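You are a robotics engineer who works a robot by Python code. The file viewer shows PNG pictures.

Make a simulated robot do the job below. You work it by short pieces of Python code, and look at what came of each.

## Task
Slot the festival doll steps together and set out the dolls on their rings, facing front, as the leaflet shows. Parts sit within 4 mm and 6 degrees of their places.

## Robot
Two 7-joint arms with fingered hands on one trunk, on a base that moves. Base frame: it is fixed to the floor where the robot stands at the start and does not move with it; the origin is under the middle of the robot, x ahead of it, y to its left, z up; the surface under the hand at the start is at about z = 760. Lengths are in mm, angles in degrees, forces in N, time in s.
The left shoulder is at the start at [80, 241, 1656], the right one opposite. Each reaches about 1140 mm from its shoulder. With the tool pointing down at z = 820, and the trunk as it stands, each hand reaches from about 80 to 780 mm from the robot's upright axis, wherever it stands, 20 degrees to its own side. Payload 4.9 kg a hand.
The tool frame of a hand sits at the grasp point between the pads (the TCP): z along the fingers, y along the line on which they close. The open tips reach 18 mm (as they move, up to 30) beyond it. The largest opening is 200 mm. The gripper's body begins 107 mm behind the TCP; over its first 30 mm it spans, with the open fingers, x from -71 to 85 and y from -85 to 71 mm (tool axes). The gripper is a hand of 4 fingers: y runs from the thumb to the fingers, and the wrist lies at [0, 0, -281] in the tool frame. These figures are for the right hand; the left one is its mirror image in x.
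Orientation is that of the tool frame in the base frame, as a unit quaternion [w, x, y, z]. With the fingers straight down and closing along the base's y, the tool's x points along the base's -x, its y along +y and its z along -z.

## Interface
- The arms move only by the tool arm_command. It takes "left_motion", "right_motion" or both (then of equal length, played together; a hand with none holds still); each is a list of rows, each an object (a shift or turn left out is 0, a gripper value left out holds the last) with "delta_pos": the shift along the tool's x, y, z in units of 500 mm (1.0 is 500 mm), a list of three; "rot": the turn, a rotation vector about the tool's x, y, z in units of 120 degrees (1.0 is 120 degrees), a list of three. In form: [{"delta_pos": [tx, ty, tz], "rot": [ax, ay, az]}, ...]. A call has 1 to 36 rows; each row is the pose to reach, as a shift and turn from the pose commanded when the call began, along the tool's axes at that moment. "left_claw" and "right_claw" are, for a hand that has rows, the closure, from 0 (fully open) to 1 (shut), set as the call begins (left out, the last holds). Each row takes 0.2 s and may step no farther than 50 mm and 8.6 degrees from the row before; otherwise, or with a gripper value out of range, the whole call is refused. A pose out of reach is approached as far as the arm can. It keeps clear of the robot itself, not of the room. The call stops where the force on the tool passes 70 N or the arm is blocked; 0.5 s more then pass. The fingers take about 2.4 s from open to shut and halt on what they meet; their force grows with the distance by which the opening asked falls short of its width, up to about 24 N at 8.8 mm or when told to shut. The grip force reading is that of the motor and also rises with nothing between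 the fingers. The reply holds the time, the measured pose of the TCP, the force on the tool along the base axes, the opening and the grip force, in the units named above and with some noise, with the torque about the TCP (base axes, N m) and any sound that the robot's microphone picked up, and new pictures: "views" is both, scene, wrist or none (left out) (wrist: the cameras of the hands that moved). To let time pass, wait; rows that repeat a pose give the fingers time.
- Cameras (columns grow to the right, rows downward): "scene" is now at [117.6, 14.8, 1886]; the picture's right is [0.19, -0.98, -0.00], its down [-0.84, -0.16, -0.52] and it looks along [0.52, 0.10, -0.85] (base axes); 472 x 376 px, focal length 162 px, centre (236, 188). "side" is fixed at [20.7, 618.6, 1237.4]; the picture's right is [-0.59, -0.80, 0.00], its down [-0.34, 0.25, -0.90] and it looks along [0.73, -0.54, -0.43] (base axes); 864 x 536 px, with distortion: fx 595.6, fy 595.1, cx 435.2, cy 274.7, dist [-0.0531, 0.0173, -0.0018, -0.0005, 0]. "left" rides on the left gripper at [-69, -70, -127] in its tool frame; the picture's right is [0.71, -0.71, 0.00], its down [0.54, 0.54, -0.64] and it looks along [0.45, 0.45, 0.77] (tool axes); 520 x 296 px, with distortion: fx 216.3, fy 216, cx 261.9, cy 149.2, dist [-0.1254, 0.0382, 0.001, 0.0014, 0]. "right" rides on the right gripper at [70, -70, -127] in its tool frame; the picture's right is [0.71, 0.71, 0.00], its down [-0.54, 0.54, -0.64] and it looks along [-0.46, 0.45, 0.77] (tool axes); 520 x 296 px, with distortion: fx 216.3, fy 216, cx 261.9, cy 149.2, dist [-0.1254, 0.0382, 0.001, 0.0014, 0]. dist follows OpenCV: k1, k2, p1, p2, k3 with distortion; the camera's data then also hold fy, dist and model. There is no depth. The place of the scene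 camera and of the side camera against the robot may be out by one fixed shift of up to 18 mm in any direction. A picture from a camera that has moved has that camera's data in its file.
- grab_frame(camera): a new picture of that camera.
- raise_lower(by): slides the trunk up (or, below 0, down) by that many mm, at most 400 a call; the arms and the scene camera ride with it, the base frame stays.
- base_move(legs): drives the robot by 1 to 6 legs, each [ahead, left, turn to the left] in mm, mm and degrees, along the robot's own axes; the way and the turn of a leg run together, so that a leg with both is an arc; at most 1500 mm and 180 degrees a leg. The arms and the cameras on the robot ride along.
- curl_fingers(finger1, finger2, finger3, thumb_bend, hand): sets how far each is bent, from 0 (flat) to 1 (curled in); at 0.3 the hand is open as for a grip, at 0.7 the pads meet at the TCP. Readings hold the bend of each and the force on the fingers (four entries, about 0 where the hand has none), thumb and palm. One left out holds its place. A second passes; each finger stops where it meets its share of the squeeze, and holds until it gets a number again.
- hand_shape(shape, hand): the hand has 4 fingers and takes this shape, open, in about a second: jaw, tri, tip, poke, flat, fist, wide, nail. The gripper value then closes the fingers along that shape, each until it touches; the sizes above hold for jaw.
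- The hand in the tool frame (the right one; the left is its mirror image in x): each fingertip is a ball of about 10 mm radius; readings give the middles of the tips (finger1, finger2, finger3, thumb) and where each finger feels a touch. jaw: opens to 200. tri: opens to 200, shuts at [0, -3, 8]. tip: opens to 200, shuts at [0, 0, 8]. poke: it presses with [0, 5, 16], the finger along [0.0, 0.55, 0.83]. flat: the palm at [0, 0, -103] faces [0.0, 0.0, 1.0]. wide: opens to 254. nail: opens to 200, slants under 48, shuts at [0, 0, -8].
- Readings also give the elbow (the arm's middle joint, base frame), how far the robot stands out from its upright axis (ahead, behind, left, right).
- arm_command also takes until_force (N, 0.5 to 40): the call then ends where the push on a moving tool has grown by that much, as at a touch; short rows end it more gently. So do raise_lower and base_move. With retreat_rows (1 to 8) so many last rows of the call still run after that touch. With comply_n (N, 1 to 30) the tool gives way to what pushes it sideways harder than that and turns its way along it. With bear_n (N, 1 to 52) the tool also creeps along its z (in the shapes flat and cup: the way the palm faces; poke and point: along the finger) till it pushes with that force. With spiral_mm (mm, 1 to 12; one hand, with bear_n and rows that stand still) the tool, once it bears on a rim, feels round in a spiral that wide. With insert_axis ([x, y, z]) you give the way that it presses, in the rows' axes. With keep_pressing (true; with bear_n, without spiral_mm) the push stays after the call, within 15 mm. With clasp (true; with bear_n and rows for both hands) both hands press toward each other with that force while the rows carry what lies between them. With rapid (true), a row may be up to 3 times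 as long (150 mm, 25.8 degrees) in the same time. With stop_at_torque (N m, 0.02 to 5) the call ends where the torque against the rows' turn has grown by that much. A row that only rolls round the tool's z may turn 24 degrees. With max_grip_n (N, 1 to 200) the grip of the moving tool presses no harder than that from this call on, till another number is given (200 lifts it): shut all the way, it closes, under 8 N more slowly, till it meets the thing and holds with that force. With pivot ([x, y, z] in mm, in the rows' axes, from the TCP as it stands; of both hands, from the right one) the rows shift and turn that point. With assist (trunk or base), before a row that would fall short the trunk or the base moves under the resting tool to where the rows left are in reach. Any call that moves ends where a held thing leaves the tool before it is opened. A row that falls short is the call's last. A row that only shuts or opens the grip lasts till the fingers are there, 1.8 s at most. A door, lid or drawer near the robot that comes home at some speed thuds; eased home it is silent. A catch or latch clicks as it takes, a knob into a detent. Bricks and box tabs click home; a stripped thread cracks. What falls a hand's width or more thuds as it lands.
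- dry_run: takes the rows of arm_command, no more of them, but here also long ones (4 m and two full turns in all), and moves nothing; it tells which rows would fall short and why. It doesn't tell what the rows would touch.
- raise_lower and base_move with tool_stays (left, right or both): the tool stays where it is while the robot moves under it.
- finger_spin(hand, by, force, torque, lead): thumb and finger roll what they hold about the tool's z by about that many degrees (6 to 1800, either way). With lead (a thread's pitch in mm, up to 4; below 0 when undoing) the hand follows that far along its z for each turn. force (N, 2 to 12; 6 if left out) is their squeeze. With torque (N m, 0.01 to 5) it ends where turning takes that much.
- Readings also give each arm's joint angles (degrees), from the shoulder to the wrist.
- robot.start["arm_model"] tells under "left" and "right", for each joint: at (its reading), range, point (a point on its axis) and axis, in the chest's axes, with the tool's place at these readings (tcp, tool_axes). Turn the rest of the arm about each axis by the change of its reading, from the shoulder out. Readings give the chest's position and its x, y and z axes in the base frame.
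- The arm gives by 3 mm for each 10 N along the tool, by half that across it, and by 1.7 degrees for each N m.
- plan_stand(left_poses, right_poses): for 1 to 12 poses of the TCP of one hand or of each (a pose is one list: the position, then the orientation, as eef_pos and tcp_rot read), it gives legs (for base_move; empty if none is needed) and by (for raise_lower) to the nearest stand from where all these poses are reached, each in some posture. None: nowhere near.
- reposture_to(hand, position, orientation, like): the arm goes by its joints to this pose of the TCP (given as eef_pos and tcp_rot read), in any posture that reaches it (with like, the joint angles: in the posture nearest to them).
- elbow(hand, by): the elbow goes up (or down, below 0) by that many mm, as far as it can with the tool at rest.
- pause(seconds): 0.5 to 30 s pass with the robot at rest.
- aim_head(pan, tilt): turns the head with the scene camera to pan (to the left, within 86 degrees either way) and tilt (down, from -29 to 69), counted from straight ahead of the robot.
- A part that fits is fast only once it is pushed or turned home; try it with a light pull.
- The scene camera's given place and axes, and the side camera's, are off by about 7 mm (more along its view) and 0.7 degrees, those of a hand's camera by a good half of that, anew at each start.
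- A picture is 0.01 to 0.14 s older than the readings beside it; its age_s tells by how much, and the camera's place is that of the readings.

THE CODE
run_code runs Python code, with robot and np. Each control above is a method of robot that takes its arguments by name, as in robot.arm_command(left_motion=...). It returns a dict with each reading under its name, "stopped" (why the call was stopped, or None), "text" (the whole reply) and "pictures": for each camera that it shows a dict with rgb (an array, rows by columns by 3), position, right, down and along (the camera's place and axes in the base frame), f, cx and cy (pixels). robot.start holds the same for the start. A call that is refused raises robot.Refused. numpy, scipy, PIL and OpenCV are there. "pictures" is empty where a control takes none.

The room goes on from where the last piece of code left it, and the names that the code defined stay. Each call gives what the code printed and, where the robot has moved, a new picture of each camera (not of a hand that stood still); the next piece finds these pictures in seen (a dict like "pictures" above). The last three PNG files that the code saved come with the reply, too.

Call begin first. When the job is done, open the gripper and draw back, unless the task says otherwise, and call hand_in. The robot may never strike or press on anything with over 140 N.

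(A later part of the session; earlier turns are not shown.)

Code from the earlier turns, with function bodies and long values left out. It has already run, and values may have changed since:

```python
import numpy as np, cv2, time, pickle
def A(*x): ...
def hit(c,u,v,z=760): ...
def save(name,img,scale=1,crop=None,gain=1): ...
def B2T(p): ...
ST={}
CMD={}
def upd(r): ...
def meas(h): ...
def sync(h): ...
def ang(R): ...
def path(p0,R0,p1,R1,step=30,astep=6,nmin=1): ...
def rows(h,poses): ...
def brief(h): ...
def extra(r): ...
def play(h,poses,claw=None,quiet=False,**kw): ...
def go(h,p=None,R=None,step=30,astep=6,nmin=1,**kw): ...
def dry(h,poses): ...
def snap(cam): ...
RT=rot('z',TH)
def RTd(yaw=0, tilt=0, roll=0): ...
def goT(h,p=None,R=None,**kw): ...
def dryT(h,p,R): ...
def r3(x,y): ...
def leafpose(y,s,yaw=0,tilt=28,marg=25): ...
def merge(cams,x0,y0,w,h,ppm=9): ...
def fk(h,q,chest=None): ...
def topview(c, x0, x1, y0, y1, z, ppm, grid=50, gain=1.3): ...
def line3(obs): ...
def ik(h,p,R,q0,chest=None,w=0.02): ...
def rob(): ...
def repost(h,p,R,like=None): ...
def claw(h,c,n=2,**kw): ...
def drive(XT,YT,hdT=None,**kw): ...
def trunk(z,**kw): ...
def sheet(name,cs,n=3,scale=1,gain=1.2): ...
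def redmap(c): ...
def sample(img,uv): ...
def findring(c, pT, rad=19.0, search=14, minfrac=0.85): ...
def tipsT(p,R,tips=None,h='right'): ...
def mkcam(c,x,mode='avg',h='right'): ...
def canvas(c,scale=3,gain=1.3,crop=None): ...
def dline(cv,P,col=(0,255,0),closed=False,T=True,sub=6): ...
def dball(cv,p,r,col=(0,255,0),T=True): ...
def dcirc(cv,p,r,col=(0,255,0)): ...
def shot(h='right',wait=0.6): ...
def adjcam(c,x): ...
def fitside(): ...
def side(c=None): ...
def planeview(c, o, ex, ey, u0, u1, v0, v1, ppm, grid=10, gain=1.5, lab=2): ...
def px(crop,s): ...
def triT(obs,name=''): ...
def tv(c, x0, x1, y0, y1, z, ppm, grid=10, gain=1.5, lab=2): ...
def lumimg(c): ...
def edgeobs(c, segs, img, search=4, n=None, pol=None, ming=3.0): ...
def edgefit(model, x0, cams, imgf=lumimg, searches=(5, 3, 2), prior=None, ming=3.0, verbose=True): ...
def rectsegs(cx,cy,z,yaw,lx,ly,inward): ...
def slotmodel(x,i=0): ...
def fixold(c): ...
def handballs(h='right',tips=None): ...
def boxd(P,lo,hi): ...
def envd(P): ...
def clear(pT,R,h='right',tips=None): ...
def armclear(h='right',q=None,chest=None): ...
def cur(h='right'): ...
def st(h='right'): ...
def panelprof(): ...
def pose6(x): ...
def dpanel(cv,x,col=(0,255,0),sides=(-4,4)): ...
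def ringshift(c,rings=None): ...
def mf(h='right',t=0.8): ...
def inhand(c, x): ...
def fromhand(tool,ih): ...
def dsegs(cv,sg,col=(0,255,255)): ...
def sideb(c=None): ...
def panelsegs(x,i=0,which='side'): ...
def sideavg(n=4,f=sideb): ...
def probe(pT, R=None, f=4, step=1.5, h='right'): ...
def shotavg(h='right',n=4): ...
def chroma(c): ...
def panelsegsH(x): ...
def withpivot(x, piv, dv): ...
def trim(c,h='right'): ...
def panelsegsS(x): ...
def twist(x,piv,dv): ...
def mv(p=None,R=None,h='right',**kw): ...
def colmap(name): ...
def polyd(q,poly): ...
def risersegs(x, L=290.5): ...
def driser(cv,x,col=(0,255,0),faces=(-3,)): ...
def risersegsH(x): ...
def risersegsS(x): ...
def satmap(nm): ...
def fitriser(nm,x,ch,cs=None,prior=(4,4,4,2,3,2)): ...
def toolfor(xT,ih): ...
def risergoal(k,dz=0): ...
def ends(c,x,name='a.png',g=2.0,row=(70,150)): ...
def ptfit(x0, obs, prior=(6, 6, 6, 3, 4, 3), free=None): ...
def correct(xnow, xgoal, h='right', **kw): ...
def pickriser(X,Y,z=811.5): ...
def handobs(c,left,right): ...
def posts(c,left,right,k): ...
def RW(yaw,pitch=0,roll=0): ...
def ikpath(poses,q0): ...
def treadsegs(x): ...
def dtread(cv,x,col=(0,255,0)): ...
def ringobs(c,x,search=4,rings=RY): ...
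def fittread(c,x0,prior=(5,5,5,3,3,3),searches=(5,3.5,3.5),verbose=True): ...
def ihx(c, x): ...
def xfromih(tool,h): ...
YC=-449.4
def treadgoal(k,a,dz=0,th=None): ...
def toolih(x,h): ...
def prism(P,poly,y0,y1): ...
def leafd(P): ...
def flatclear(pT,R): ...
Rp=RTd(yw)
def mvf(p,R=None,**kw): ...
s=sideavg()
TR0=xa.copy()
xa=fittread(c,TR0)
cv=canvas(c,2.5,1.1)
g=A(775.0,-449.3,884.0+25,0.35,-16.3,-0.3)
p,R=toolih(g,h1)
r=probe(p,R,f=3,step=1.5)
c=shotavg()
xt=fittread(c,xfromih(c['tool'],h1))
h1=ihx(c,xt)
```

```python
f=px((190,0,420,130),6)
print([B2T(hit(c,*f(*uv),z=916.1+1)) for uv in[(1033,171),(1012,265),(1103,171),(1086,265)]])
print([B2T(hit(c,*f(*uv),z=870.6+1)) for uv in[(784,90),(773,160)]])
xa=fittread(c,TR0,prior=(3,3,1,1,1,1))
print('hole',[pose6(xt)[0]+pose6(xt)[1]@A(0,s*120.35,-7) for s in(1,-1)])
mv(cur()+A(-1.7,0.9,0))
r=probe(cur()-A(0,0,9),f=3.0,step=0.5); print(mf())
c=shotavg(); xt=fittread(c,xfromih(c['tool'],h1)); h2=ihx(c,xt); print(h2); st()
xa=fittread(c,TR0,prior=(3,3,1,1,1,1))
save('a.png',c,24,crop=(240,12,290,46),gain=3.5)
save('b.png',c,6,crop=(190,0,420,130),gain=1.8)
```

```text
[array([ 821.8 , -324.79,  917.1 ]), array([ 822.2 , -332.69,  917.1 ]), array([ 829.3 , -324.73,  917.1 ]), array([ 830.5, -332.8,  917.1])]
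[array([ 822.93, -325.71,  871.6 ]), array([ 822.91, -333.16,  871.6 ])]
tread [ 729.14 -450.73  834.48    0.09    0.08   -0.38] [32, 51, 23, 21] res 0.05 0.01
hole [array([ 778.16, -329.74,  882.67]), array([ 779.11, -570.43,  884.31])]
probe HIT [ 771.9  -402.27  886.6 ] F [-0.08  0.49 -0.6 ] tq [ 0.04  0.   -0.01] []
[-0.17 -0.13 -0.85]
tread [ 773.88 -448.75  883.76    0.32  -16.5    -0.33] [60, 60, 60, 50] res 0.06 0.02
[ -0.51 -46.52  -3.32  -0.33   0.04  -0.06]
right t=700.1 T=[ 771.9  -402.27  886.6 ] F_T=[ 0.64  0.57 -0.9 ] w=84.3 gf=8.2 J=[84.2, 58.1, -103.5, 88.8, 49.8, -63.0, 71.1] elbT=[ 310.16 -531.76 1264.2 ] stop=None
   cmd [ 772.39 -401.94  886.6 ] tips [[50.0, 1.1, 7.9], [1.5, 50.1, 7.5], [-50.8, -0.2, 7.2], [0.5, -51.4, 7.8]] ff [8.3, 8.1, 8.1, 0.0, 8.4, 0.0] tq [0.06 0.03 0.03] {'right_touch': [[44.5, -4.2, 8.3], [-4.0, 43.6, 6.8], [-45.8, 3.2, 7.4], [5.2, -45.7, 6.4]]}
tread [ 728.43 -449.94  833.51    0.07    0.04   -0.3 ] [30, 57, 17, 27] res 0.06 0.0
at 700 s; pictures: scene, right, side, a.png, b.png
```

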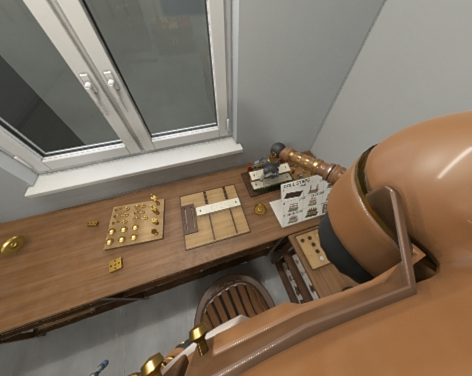

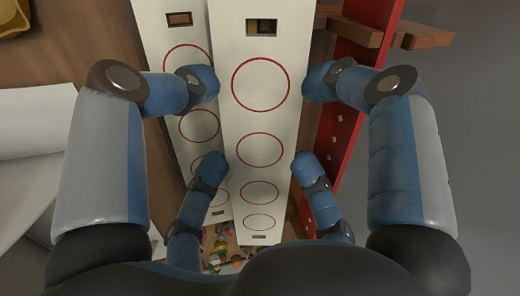

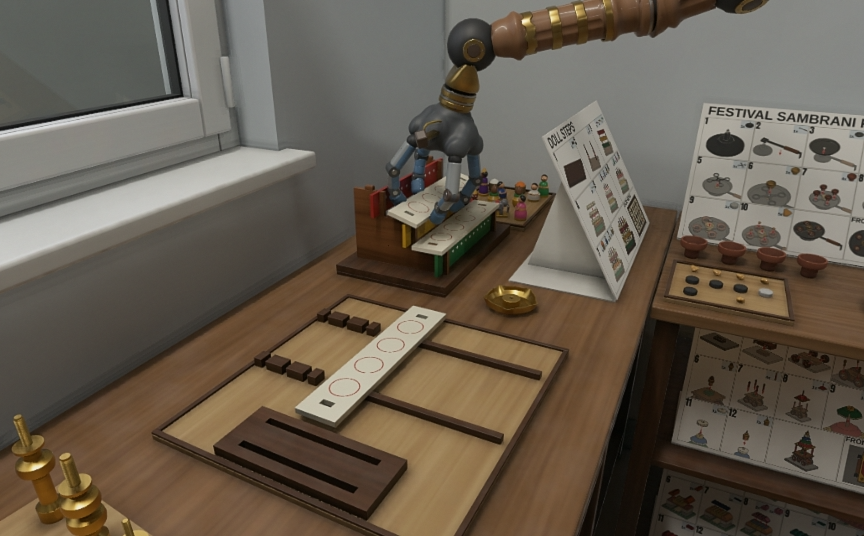

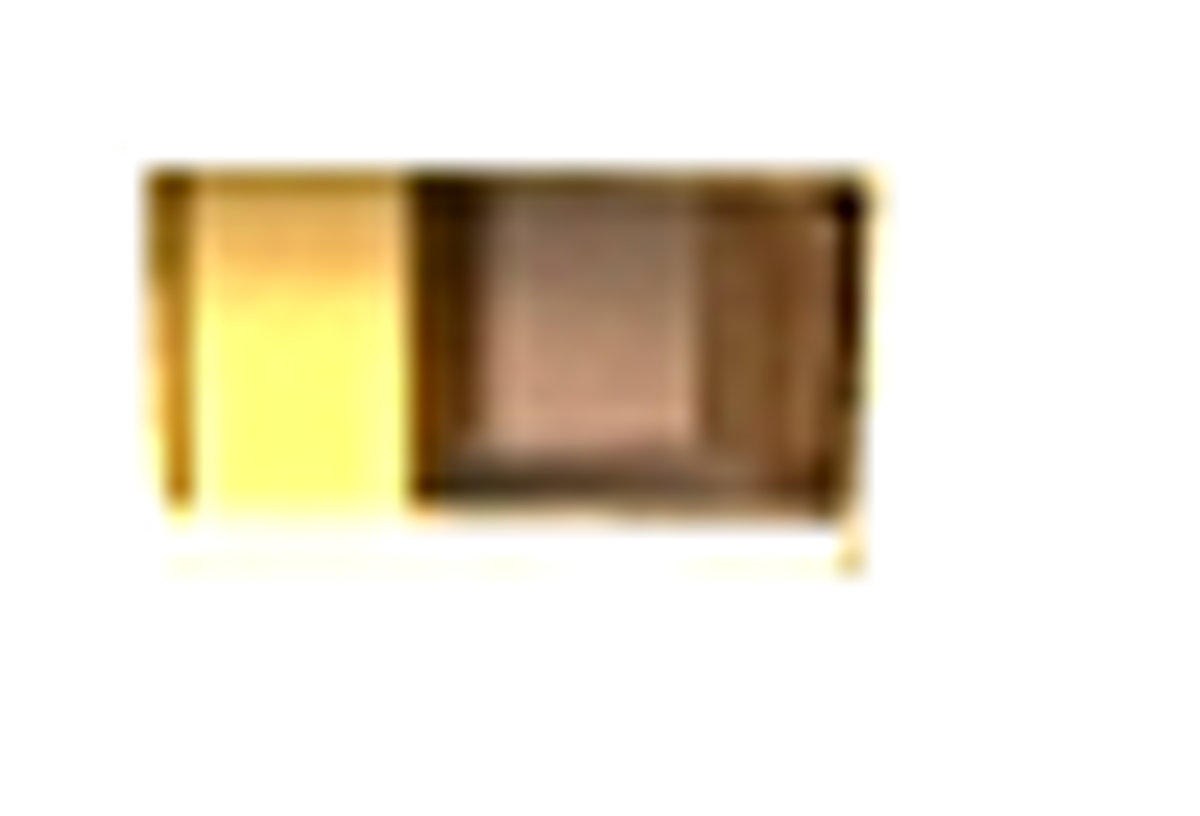

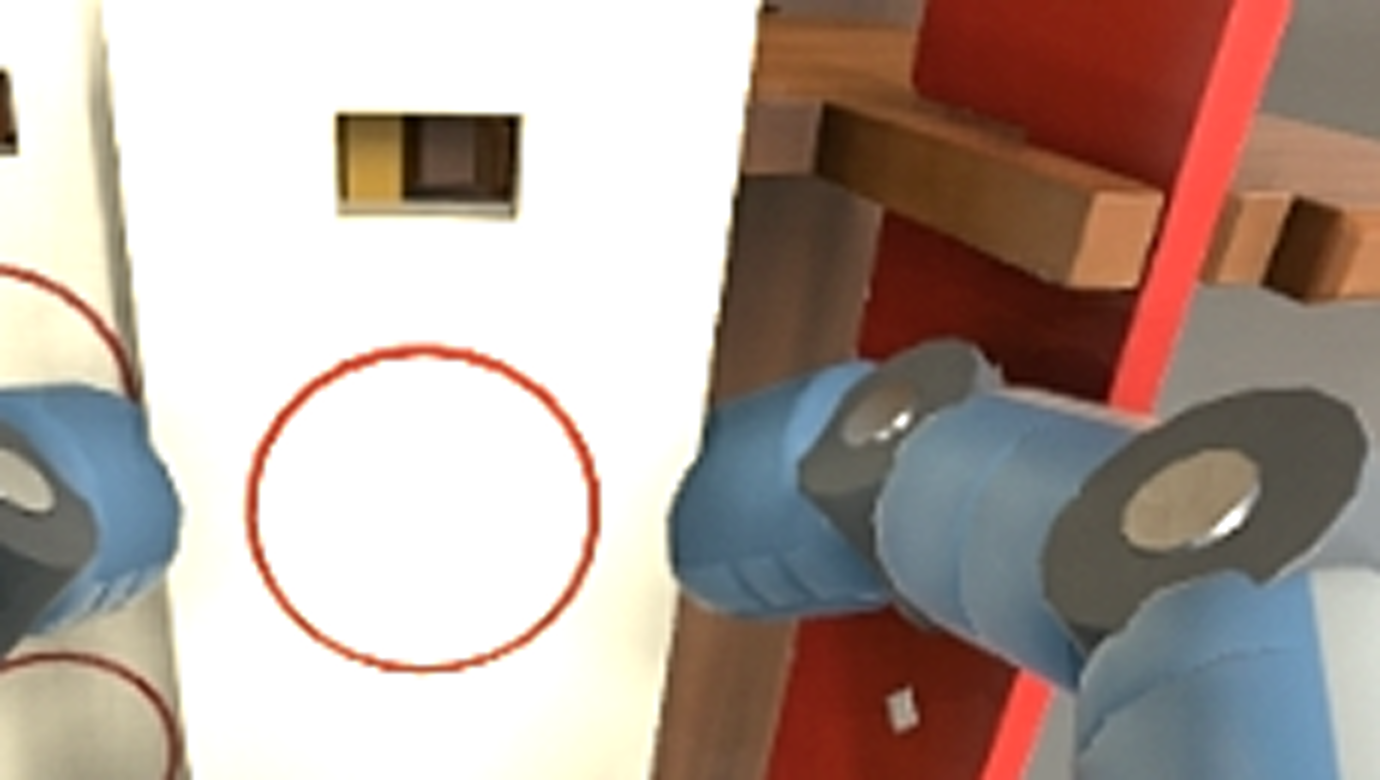

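```python
mv(cur()+A(1.5,-0.9,0.8))
r=probe(cur()-A(0,0,3),f=3.0,step=0.4); print(mf())
c=shotavg(); xt=fittread(c,xfromih(c['tool'],h1)); h2=ihx(c,xt); print(h2); st()
xa=fittread(c,TR0,prior=(3,3,1,1,1,1)); print(xt-xa)
save('a.png',c,24,crop=(240,12,290,46),gain=3.5)
```

```text
probe HIT [ 774.27 -403.99  886.9 ] F [0.19 0.58 0.1 ] tq [ 0.05 -0.01 -0.02] []
[-0.07  0.19 -1.  ]
tread [ 775.38 -450.59  883.98    0.33  -16.46   -0.34] [60, 60, 60, 52] res 0.06 0.01
[ -0.52 -46.51  -3.29  -0.33   0.06  -0.09]
right t=703.6 T=[ 774.32 -403.9   886.9 ] F_T=[-0.09  0.05 -0.2 ] w=84.3 gf=8.0 J=[84.1, 58.1, -103.3, 88.5, 49.9, -63.0, 70.8] elbT=[ 313.38 -530.18 1263.5 ] stop=None
   cmd [ 773.89 -402.84  886.9 ] tips [[50.0, 1.1, 7.9], [1.5, 50.1, 7.5], [-50.8, -0.2, 7.2], [0.5, -51.4, 7.8]] ff [8.3, 8.2, 8.2, 0.0, 8.4, 0.1] tq [-0.01 -0.03  0.03] {'right_touch': [[44.7, -3.8, 7.4], [-4.2, 43.1, 8.1], [-45.4, 3.7, 7.5], [4.7, -46.0, 6.1]]}
tread [ 728.84 -450.29  833.71    0.09    0.06   -0.31] [32, 54, 19, 26] res 0.06 0.01
[ 46.54  -0.3   50.26   0.23 -16.52  -0.03]
at 704 s; pictures: scene, side, a.png
```

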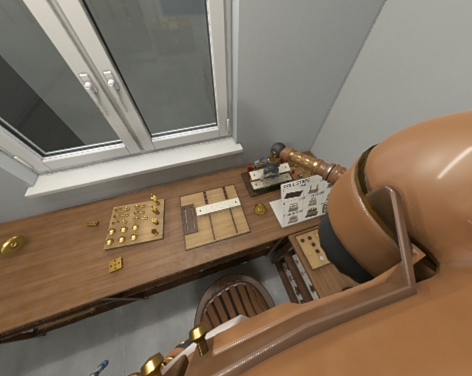

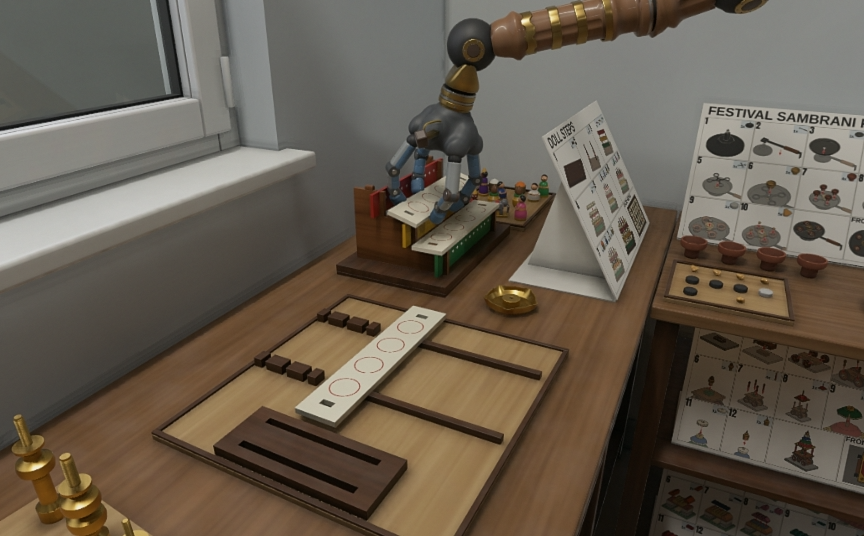

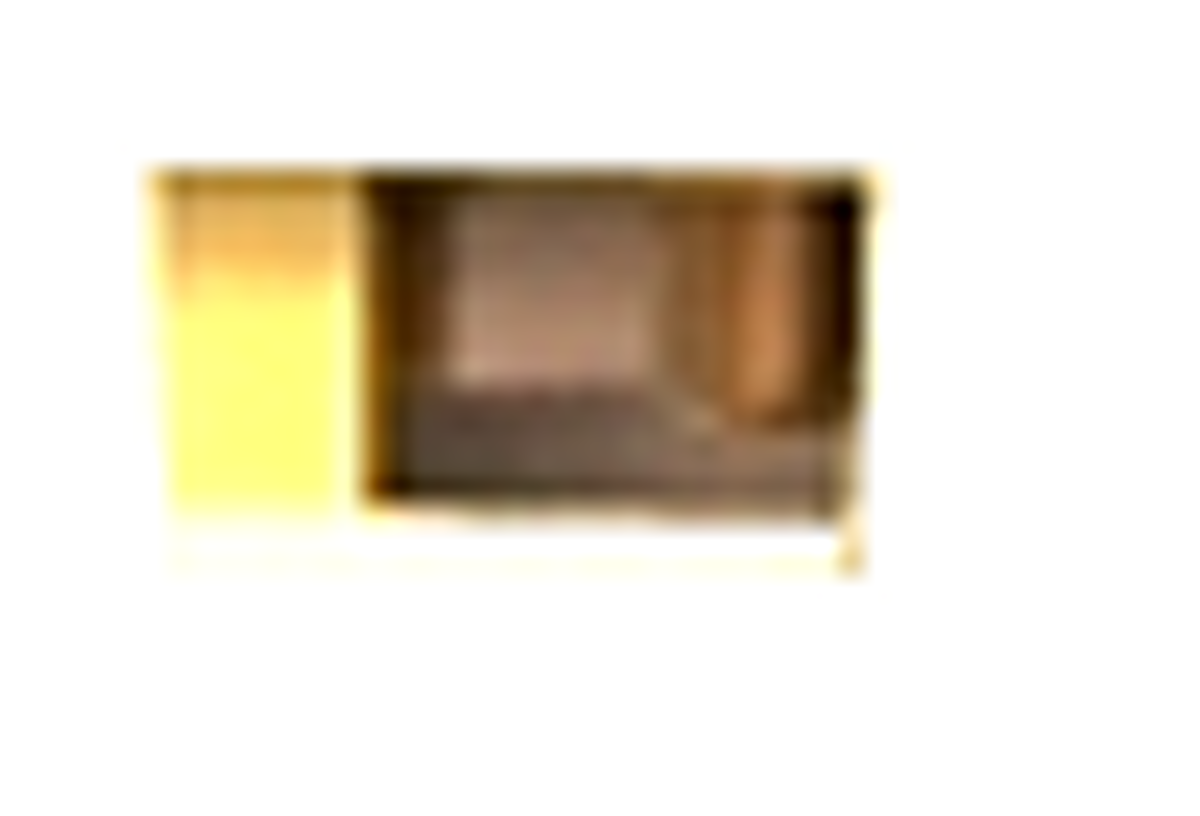

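```python
mv(cur()+A(0,0.6,0.3))
r=probe(cur()-A(0,0,1.3),f=5.0,step=0.4); print(mf())
c=shotavg(); xt=fittread(c,xfromih(c['tool'],h1)); h2=ihx(c,xt); print(h2); st()
xa=fittread(c,TR0,prior=(3,3,1,1,1,1)); print(xt-xa)
save('a.png',c,24,crop=(240,12,290,46),gain=3.5)
```

```text
probe free [ 774.41 -403.94  886.7 ] F [-0.1 -0.4  0.8] tq [0.03 0.01 0.  ] []
[-0.75 -0.52  0.9 ]
tread [ 775.53 -450.06  883.84    0.27  -16.54   -0.25] [60, 60, 60, 55] res 0.06 0.0
[ -0.54 -46.55  -3.19  -0.36   0.01  -0.06]
right t=706.4 T=[ 774.41 -403.72  886.7 ] F_T=[-1.22 -0.37  0.4 ] w=84.3 gf=8.2 J=[84.1, 58.0, -103.3, 88.5, 49.8, -63.0, 70.9] elbT=[ 314.75 -530.8  1267.  ] stop=None
   cmd [ 773.89 -402.24  885.9 ] tips [[50.0, 1.1, 7.9], [1.5, 50.1, 7.5], [-50.8, -0.2, 7.2], [0.5, -51.4, 7.8]] ff [8.5, 8.1, 8.2, 0.0, 8.3, 0.0] tq [ 0.02 -0.01 -0.05] {'right_touch': [[45.0, -4.1, 7.3], [-4.8, 44.6, 7.9], [-45.7, 3.2, 7.0], [4.3, -46.0, 7.5]]}
tread [ 729.07 -450.53  833.68    0.1    -0.07   -0.19] [30, 56, 19, 26] res 0.06 0.01
[ 46.46   0.47  50.16   0.17 -16.47  -0.06]
at 706 s; pictures: scene, side, a.png
```

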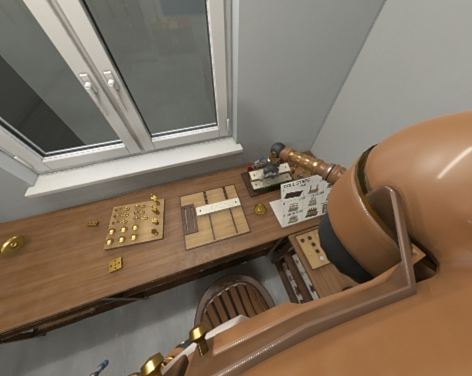

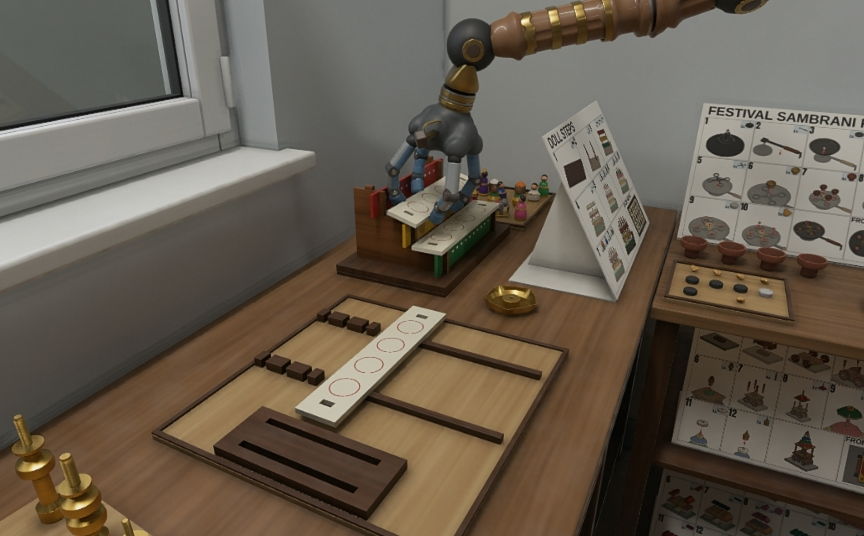

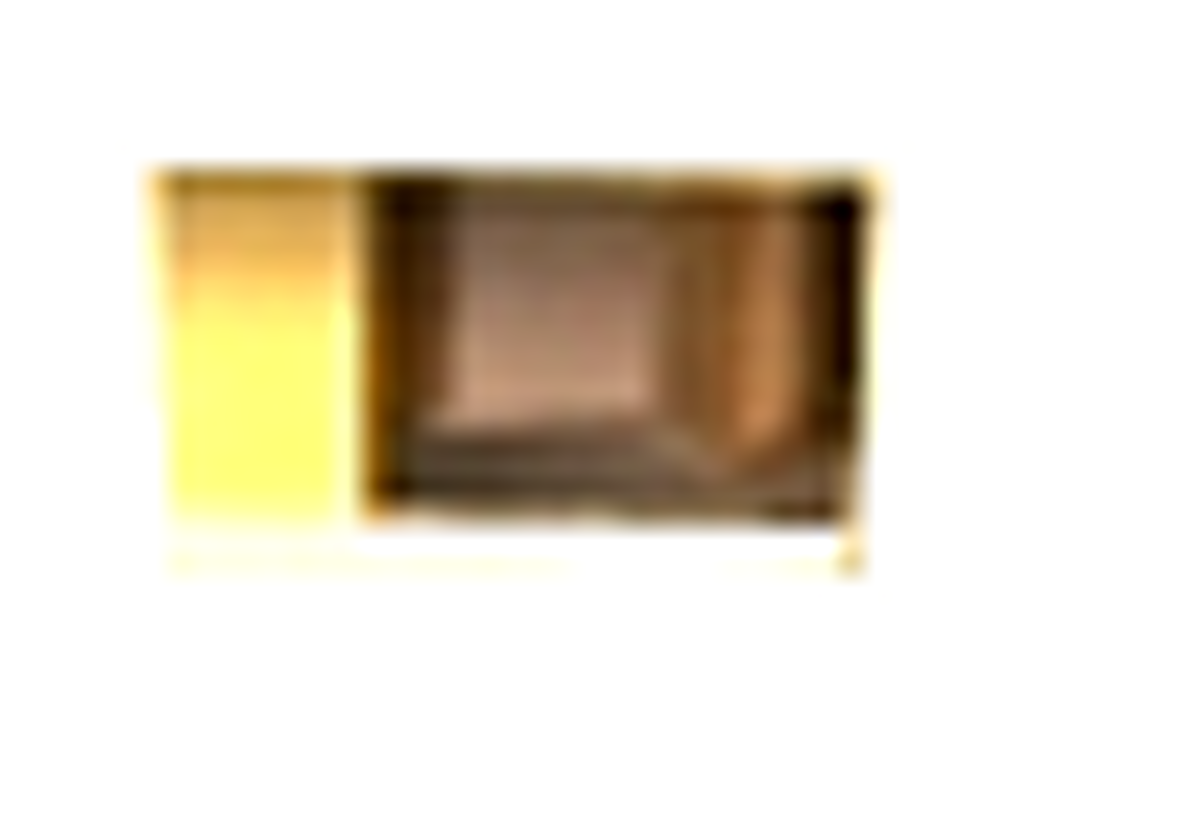

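```python
claw('right',0.548,4,quiet=True); print(mf(),ST['right_finger forces'])
up=-B2T(CMD['right'][1][:,2])
mv(cur()+up*6+A(-0.7,0,0),step=2); print(mf())
mv(cur()+up*30,step=6)
c=shotavg(); xt0=fittread(c,xt); xa=fittread(c,TR0,prior=(3,3,1,1,1,1)); print(xt0-xa)
save('a.png',c,24,crop=(240,5,290,39),gain=3.5)
mv(A(740,-430,1000),RTd(-135),step=20,astep=4)
r=robot.hand_shape(shape='flat',hand='right'); upd(r); upd(robot.pause(seconds=2.0)); T_=[]
for i in range(4): upd(robot.pause(seconds=0.5)); T_.append(ST['right_fingertips'])
FT=np.mean(T_,0); print(FT)
off=FT@(RT.T@Rp).T; print(off)
e0=pose6(xt0)[0]+pose6(xt0)[1]@A(-29,0,0); print('front top corner',e0)
pp=A(e0[0]-16-off[:2,0].mean(),YC-off[:2,1].mean(),e0[2]-3-off[:2,2].mean()); print(pp)
```

```text
[-0.05 -0.11 -0.11] [0.2, 0.2, 0.2, 0.1, 0.1, 0.0]
[ 0.11 -0.26  0.05]
tread [ 772.82 -449.69  883.36    0.13  -17.53   -0.21] [60, 60, 60, 54] res 0.06 -0.01
tread [ 728.11 -449.88  833.53   -0.      0.04   -0.25] [41, 44, 47, 17] res 0.06 -0.02
[ 44.71   0.19  49.83   0.13 -17.56   0.04]
[[ 32.1   4.8  19. ]
 [ -1.   34.9  18.8]
 [-32.2   4.4  19.1]
 [ -0.2  26.9  -9.7]]
[[ 25.5   20.09 -19.  ]
 [ 24.73 -24.65 -18.8 ]
 [-18.86 -26.46 -19.1 ]
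 [ 19.45 -18.58   9.7 ]]
front top corner [ 745.17 -449.75  874.63]
[ 704.05 -447.12  890.53]
at 720 s; pictures: scene, right, side, a.png
```

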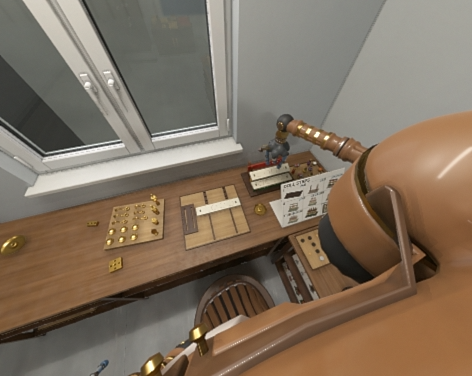

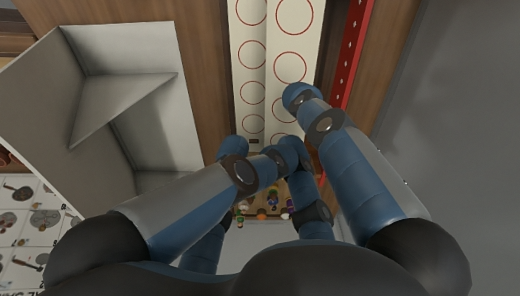

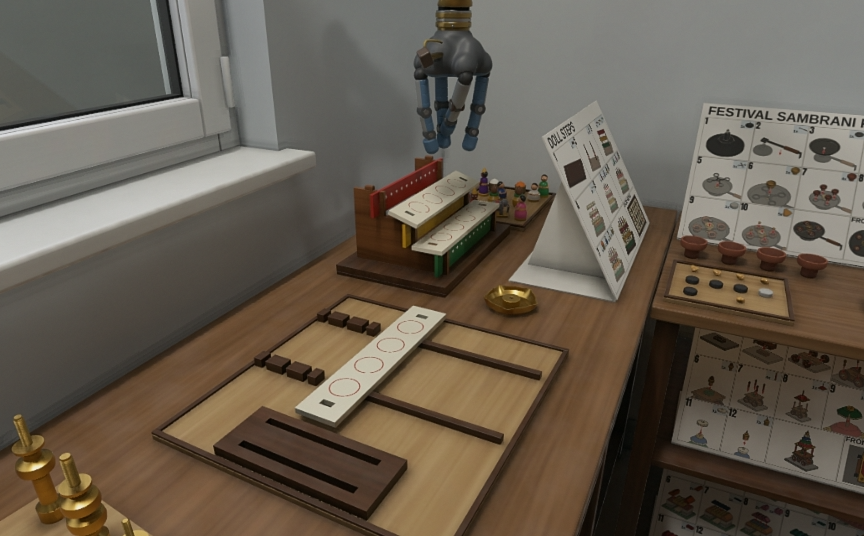

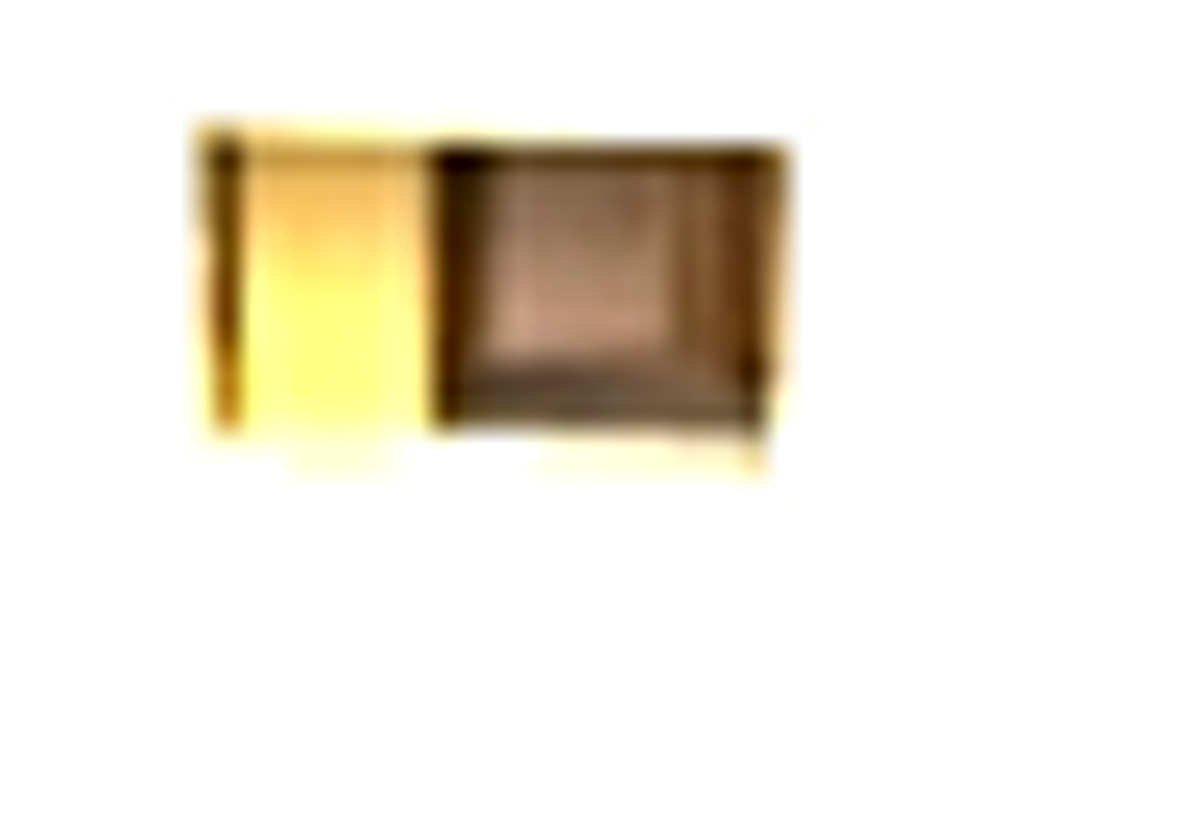

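```python
mvf(pp+A(2,0,40),Rp,step=15)
r=probe(pp,f=3,step=2.5)
r=probe(A(718,-447.1,893.0),f=3,step=1); print(mf())
c=shotavg(); xt=fittread(c,A(783.5,-449.7,884.5,0.1,-13.3,-0.3)); im1=c['rgb']
assert abs(xt[3])<1 and xt[4]>-15
r=probe(A(724.6,-447.1,894.5),f=3,step=0.5); print(mf())
c=shotavg(); xb=fittread(c,A(790.5,-449.5,879.5,0.2,0,0)); st()
save('a.png',np.vstack([im1,c['rgb']]),2,gain=1.3)
s=sideavg(); save('c.png',s,7,crop=(360,150,520,280),gain=1.5)
```

```text
probe free [ 703.71 -447.45  890.2 ] F [ 0.02 -0.81  0.4 ] tq [-0.03  0.01  0.  ] []
probe free [ 718.02 -447.58  892.7 ] F [-0.3   0.72 -0.2 ] tq [-0.02  0.07 -0.03] []
[-0.53  0.02 -0.04]
tread [ 782.31 -448.86  883.92    0.01  -13.69   -0.19] [37, 42, 21, 27] res 0.06 0.04
probe free [ 725.18 -447.31  895.1 ] F [ 0.21 -0.45 -0.3 ] tq [ 0.03 -0.01  0.  ] []
[-0.18  0.26 -0.04]
tread [ 791.77 -448.7   879.3     0.07   -0.28   -0.37] [37, 44, 18, 17] res 0.06 0.01
right t=734.4 T=[ 725.1  -447.27  895.1 ] F_T=[-0.75  0.29  0.4 ] w=195.4 gf=0.2 J=[81.5, 62.4, -102.0, 82.1, 63.2, -75.4, 62.4] elbT=[ 332.05 -538.3  1293.8 ] stop=None
   cmd [ 724.6 -447.1  894.5] tips [[32.1, 4.8, 19.0], [-1.3, 35.0, 20.5], [-32.2, 4.4, 19.1], [-0.2, 25.5, -9.1]] ff [0.0, 0.1, 0.1, 0.0, 0.0, 0.0] tq [-0.02  0.    0.01] {'right_touch': [[39.8, 12.5, 16.9], None, None, None]}
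at 734 s; pictures: scene, right, side, a.png, c.png
```

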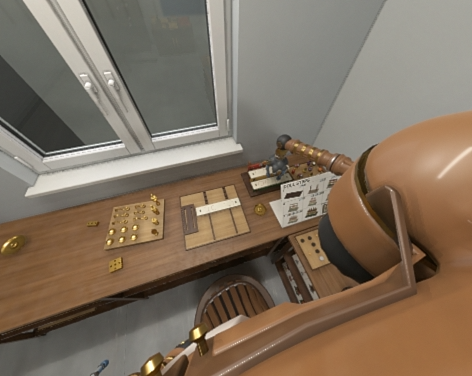

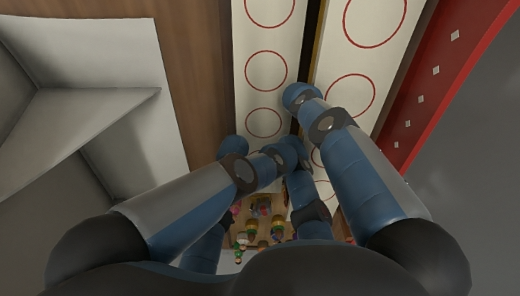

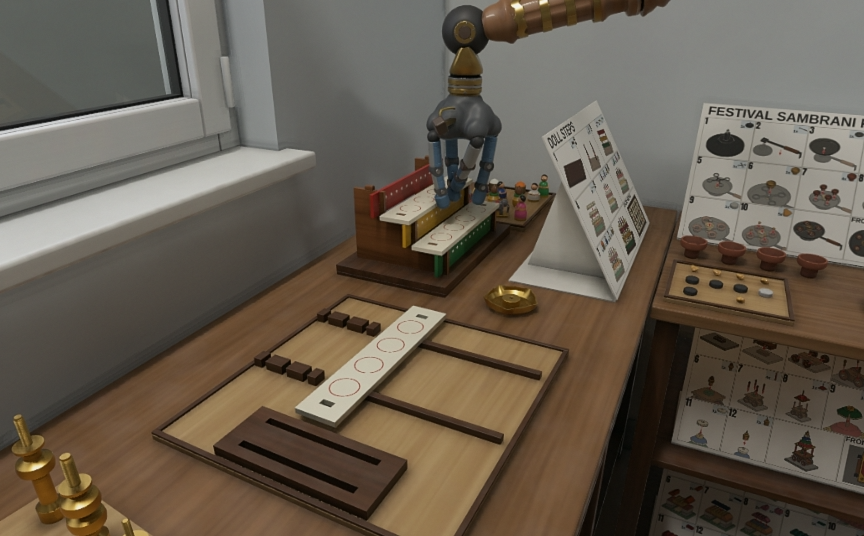

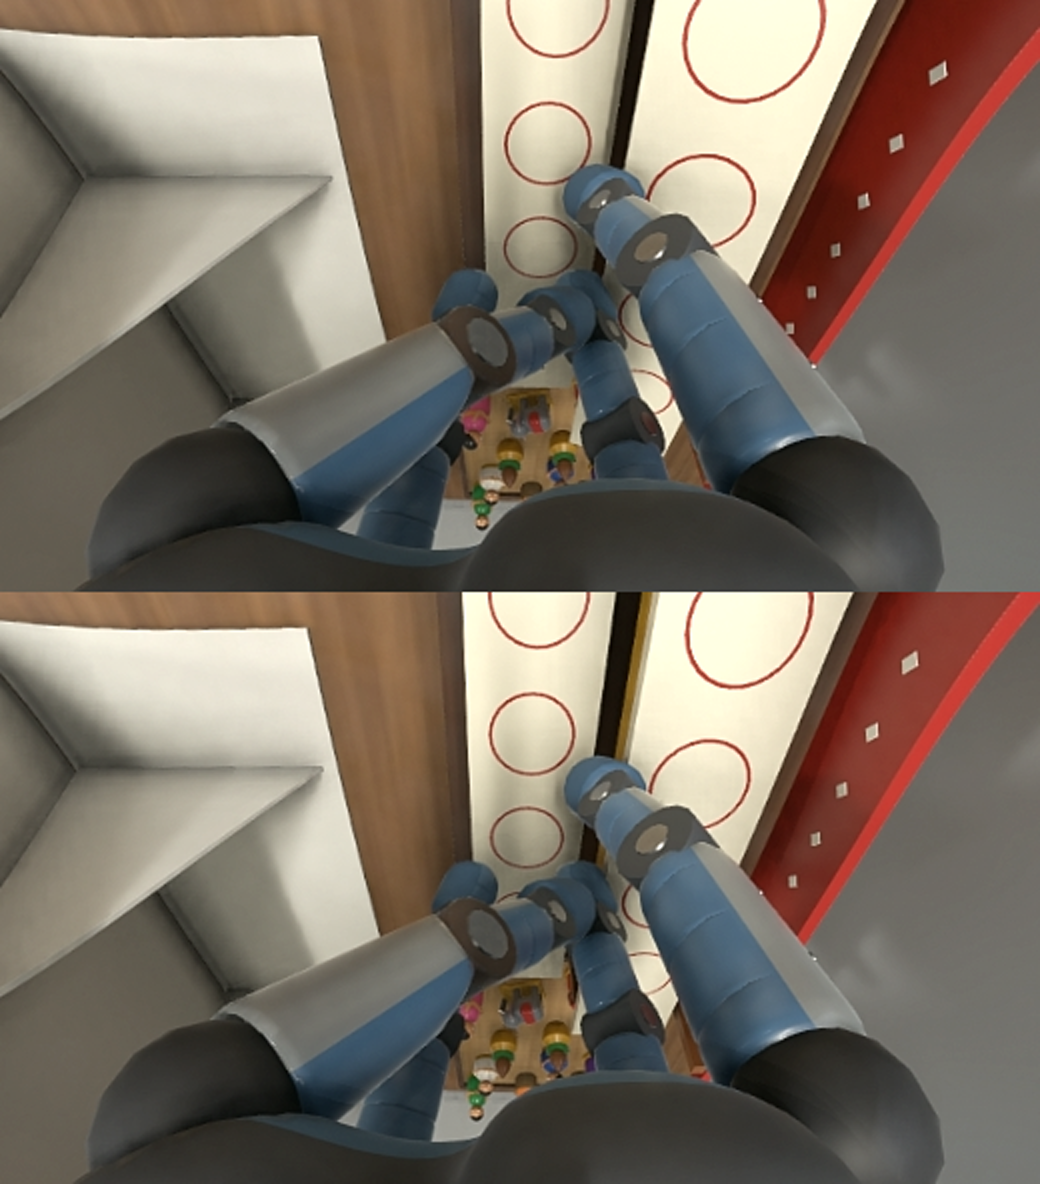

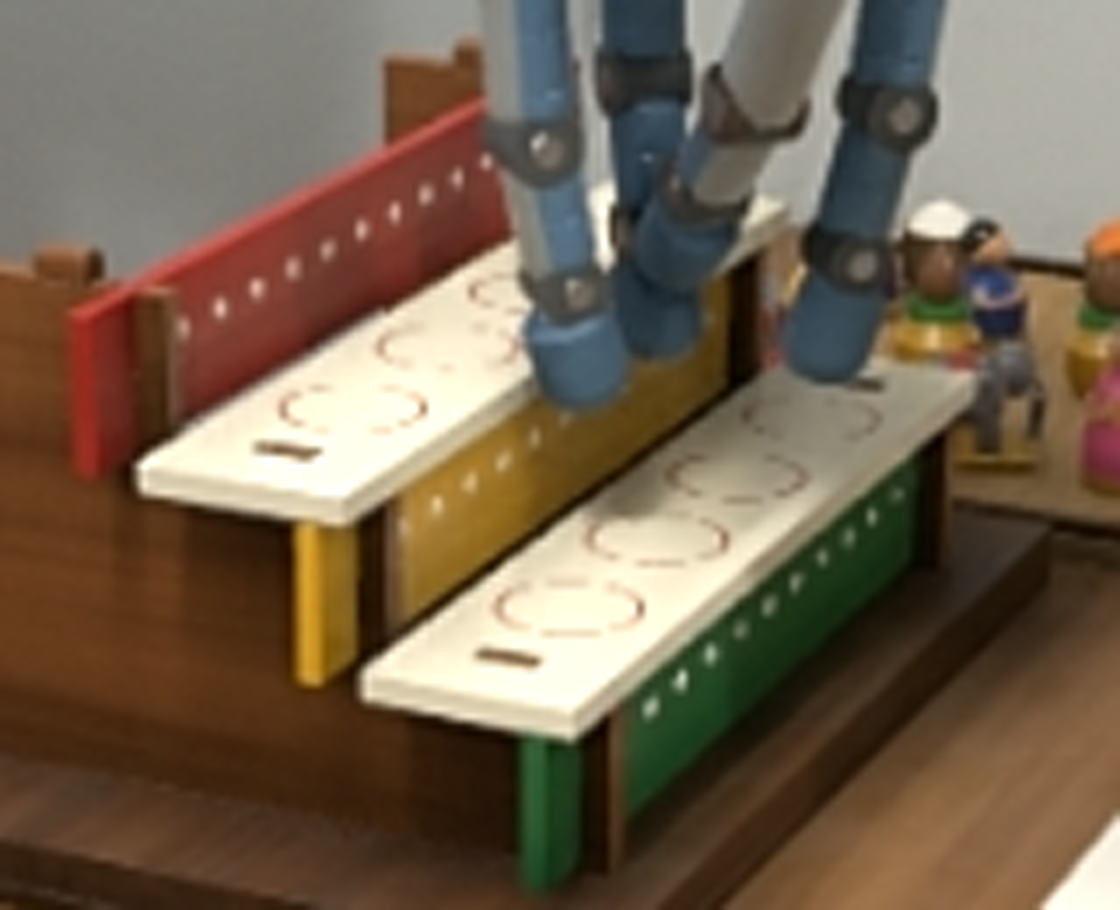

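```python
TR1=xb.copy()
mvf(cur()+A(-3,0,0)); mvf(cur()+A(0,0,40),step=10); mvf(A(760,-400,1000),RTd(-135),step=20)
r=robot.hand_shape(shape='jaw',hand='right'); upd(r); upd(robot.pause(seconds=2.0))
claw('right',0.515,8,quiet=True); print(ST['right_fingertips'])
c=shotavg(); xa=fittread(c,TR0); xb=fittread(c,TR1); print(xb-xa); save('a.png',c,5,crop=(160,0,380,200),gain=1.3)
mv(A(680,10,960),RTd(-136.5),step=35)
mv(A(673.3,10,815))
c=shotavg(); xt=fittread(c,A(672,-43,787.5,-1.5,0,0)); h=ihx(c,xt); print(h)
r=probe(cur()+A(h[0],0,0)*1+A(0,0,-23.3),f=3,step=1.5)
c=shotavg(); xt=fittread(c,xt); print(ihx(c,xt)); st()
cv=canvas(c,2.5,1.1); dtread(cv,xt); save('b.png',cv['im'])
```

```text
[[57.0, 0.3, 7.6], [0.3, 57.9, 7.1], [-57.8, -0.2, 8.2], [0.4, -57.6, 7.6]]
tread [ 729.14 -451.46  832.67    0.17    0.31   -0.48] [60, 60, 60, 43] res 0.06 0.0
tread [ 791.65 -450.84  878.17    0.07   -0.01   -0.42] [60, 60, 60, 53] res 0.06 0.02
[62.52  0.62 45.5  -0.1  -0.32  0.06]
tread [672.02 -43.67 787.34  -1.53   0.05  -0.26] [60, 60, 60, 53] res 0.06 -0.0
[ -1.43 -51.83 -27.37  -0.01   0.03  -0.14]
probe free [673.16   9.93 792.2 ] F [ 1.04  0.47 -0.2 ] tq [-0.02  0.01  0.  ] []
tread [671.27 -42.36 787.99  -1.58  -0.06  -0.26] [60, 60, 56, 54] res 0.06 -0.0
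[ -0.04 -52.32  -4.82  -0.03   0.03  -0.17]
right t=754.6 T=[673.06   9.76 792.4 ] F_T=[-0.36 -0.26  0.  ] w=97.2 gf=0.1 J=[43.5, 47.9, -103.1, 82.8, 48.1, -75.5, 108.5] elbT=[ 457.9  -323.54 1205.6 ] stop=None
   cmd [671.87  10.   791.7 ] tips [[57.0, 0.3, 7.6], [0.3, 57.9, 7.1], [-57.8, -0.2, 8.2], [0.4, -57.6, 7.6]] ff [0.0, 0.1, 0.0, 0.0, 0.0, 0.1] tq [-0.04  0.03 -0.02] {'right_touch': [[39.8, 12.5, 16.9], None, None, None]}
at 755 s; pictures: scene, right, side, a.png, b.png
```

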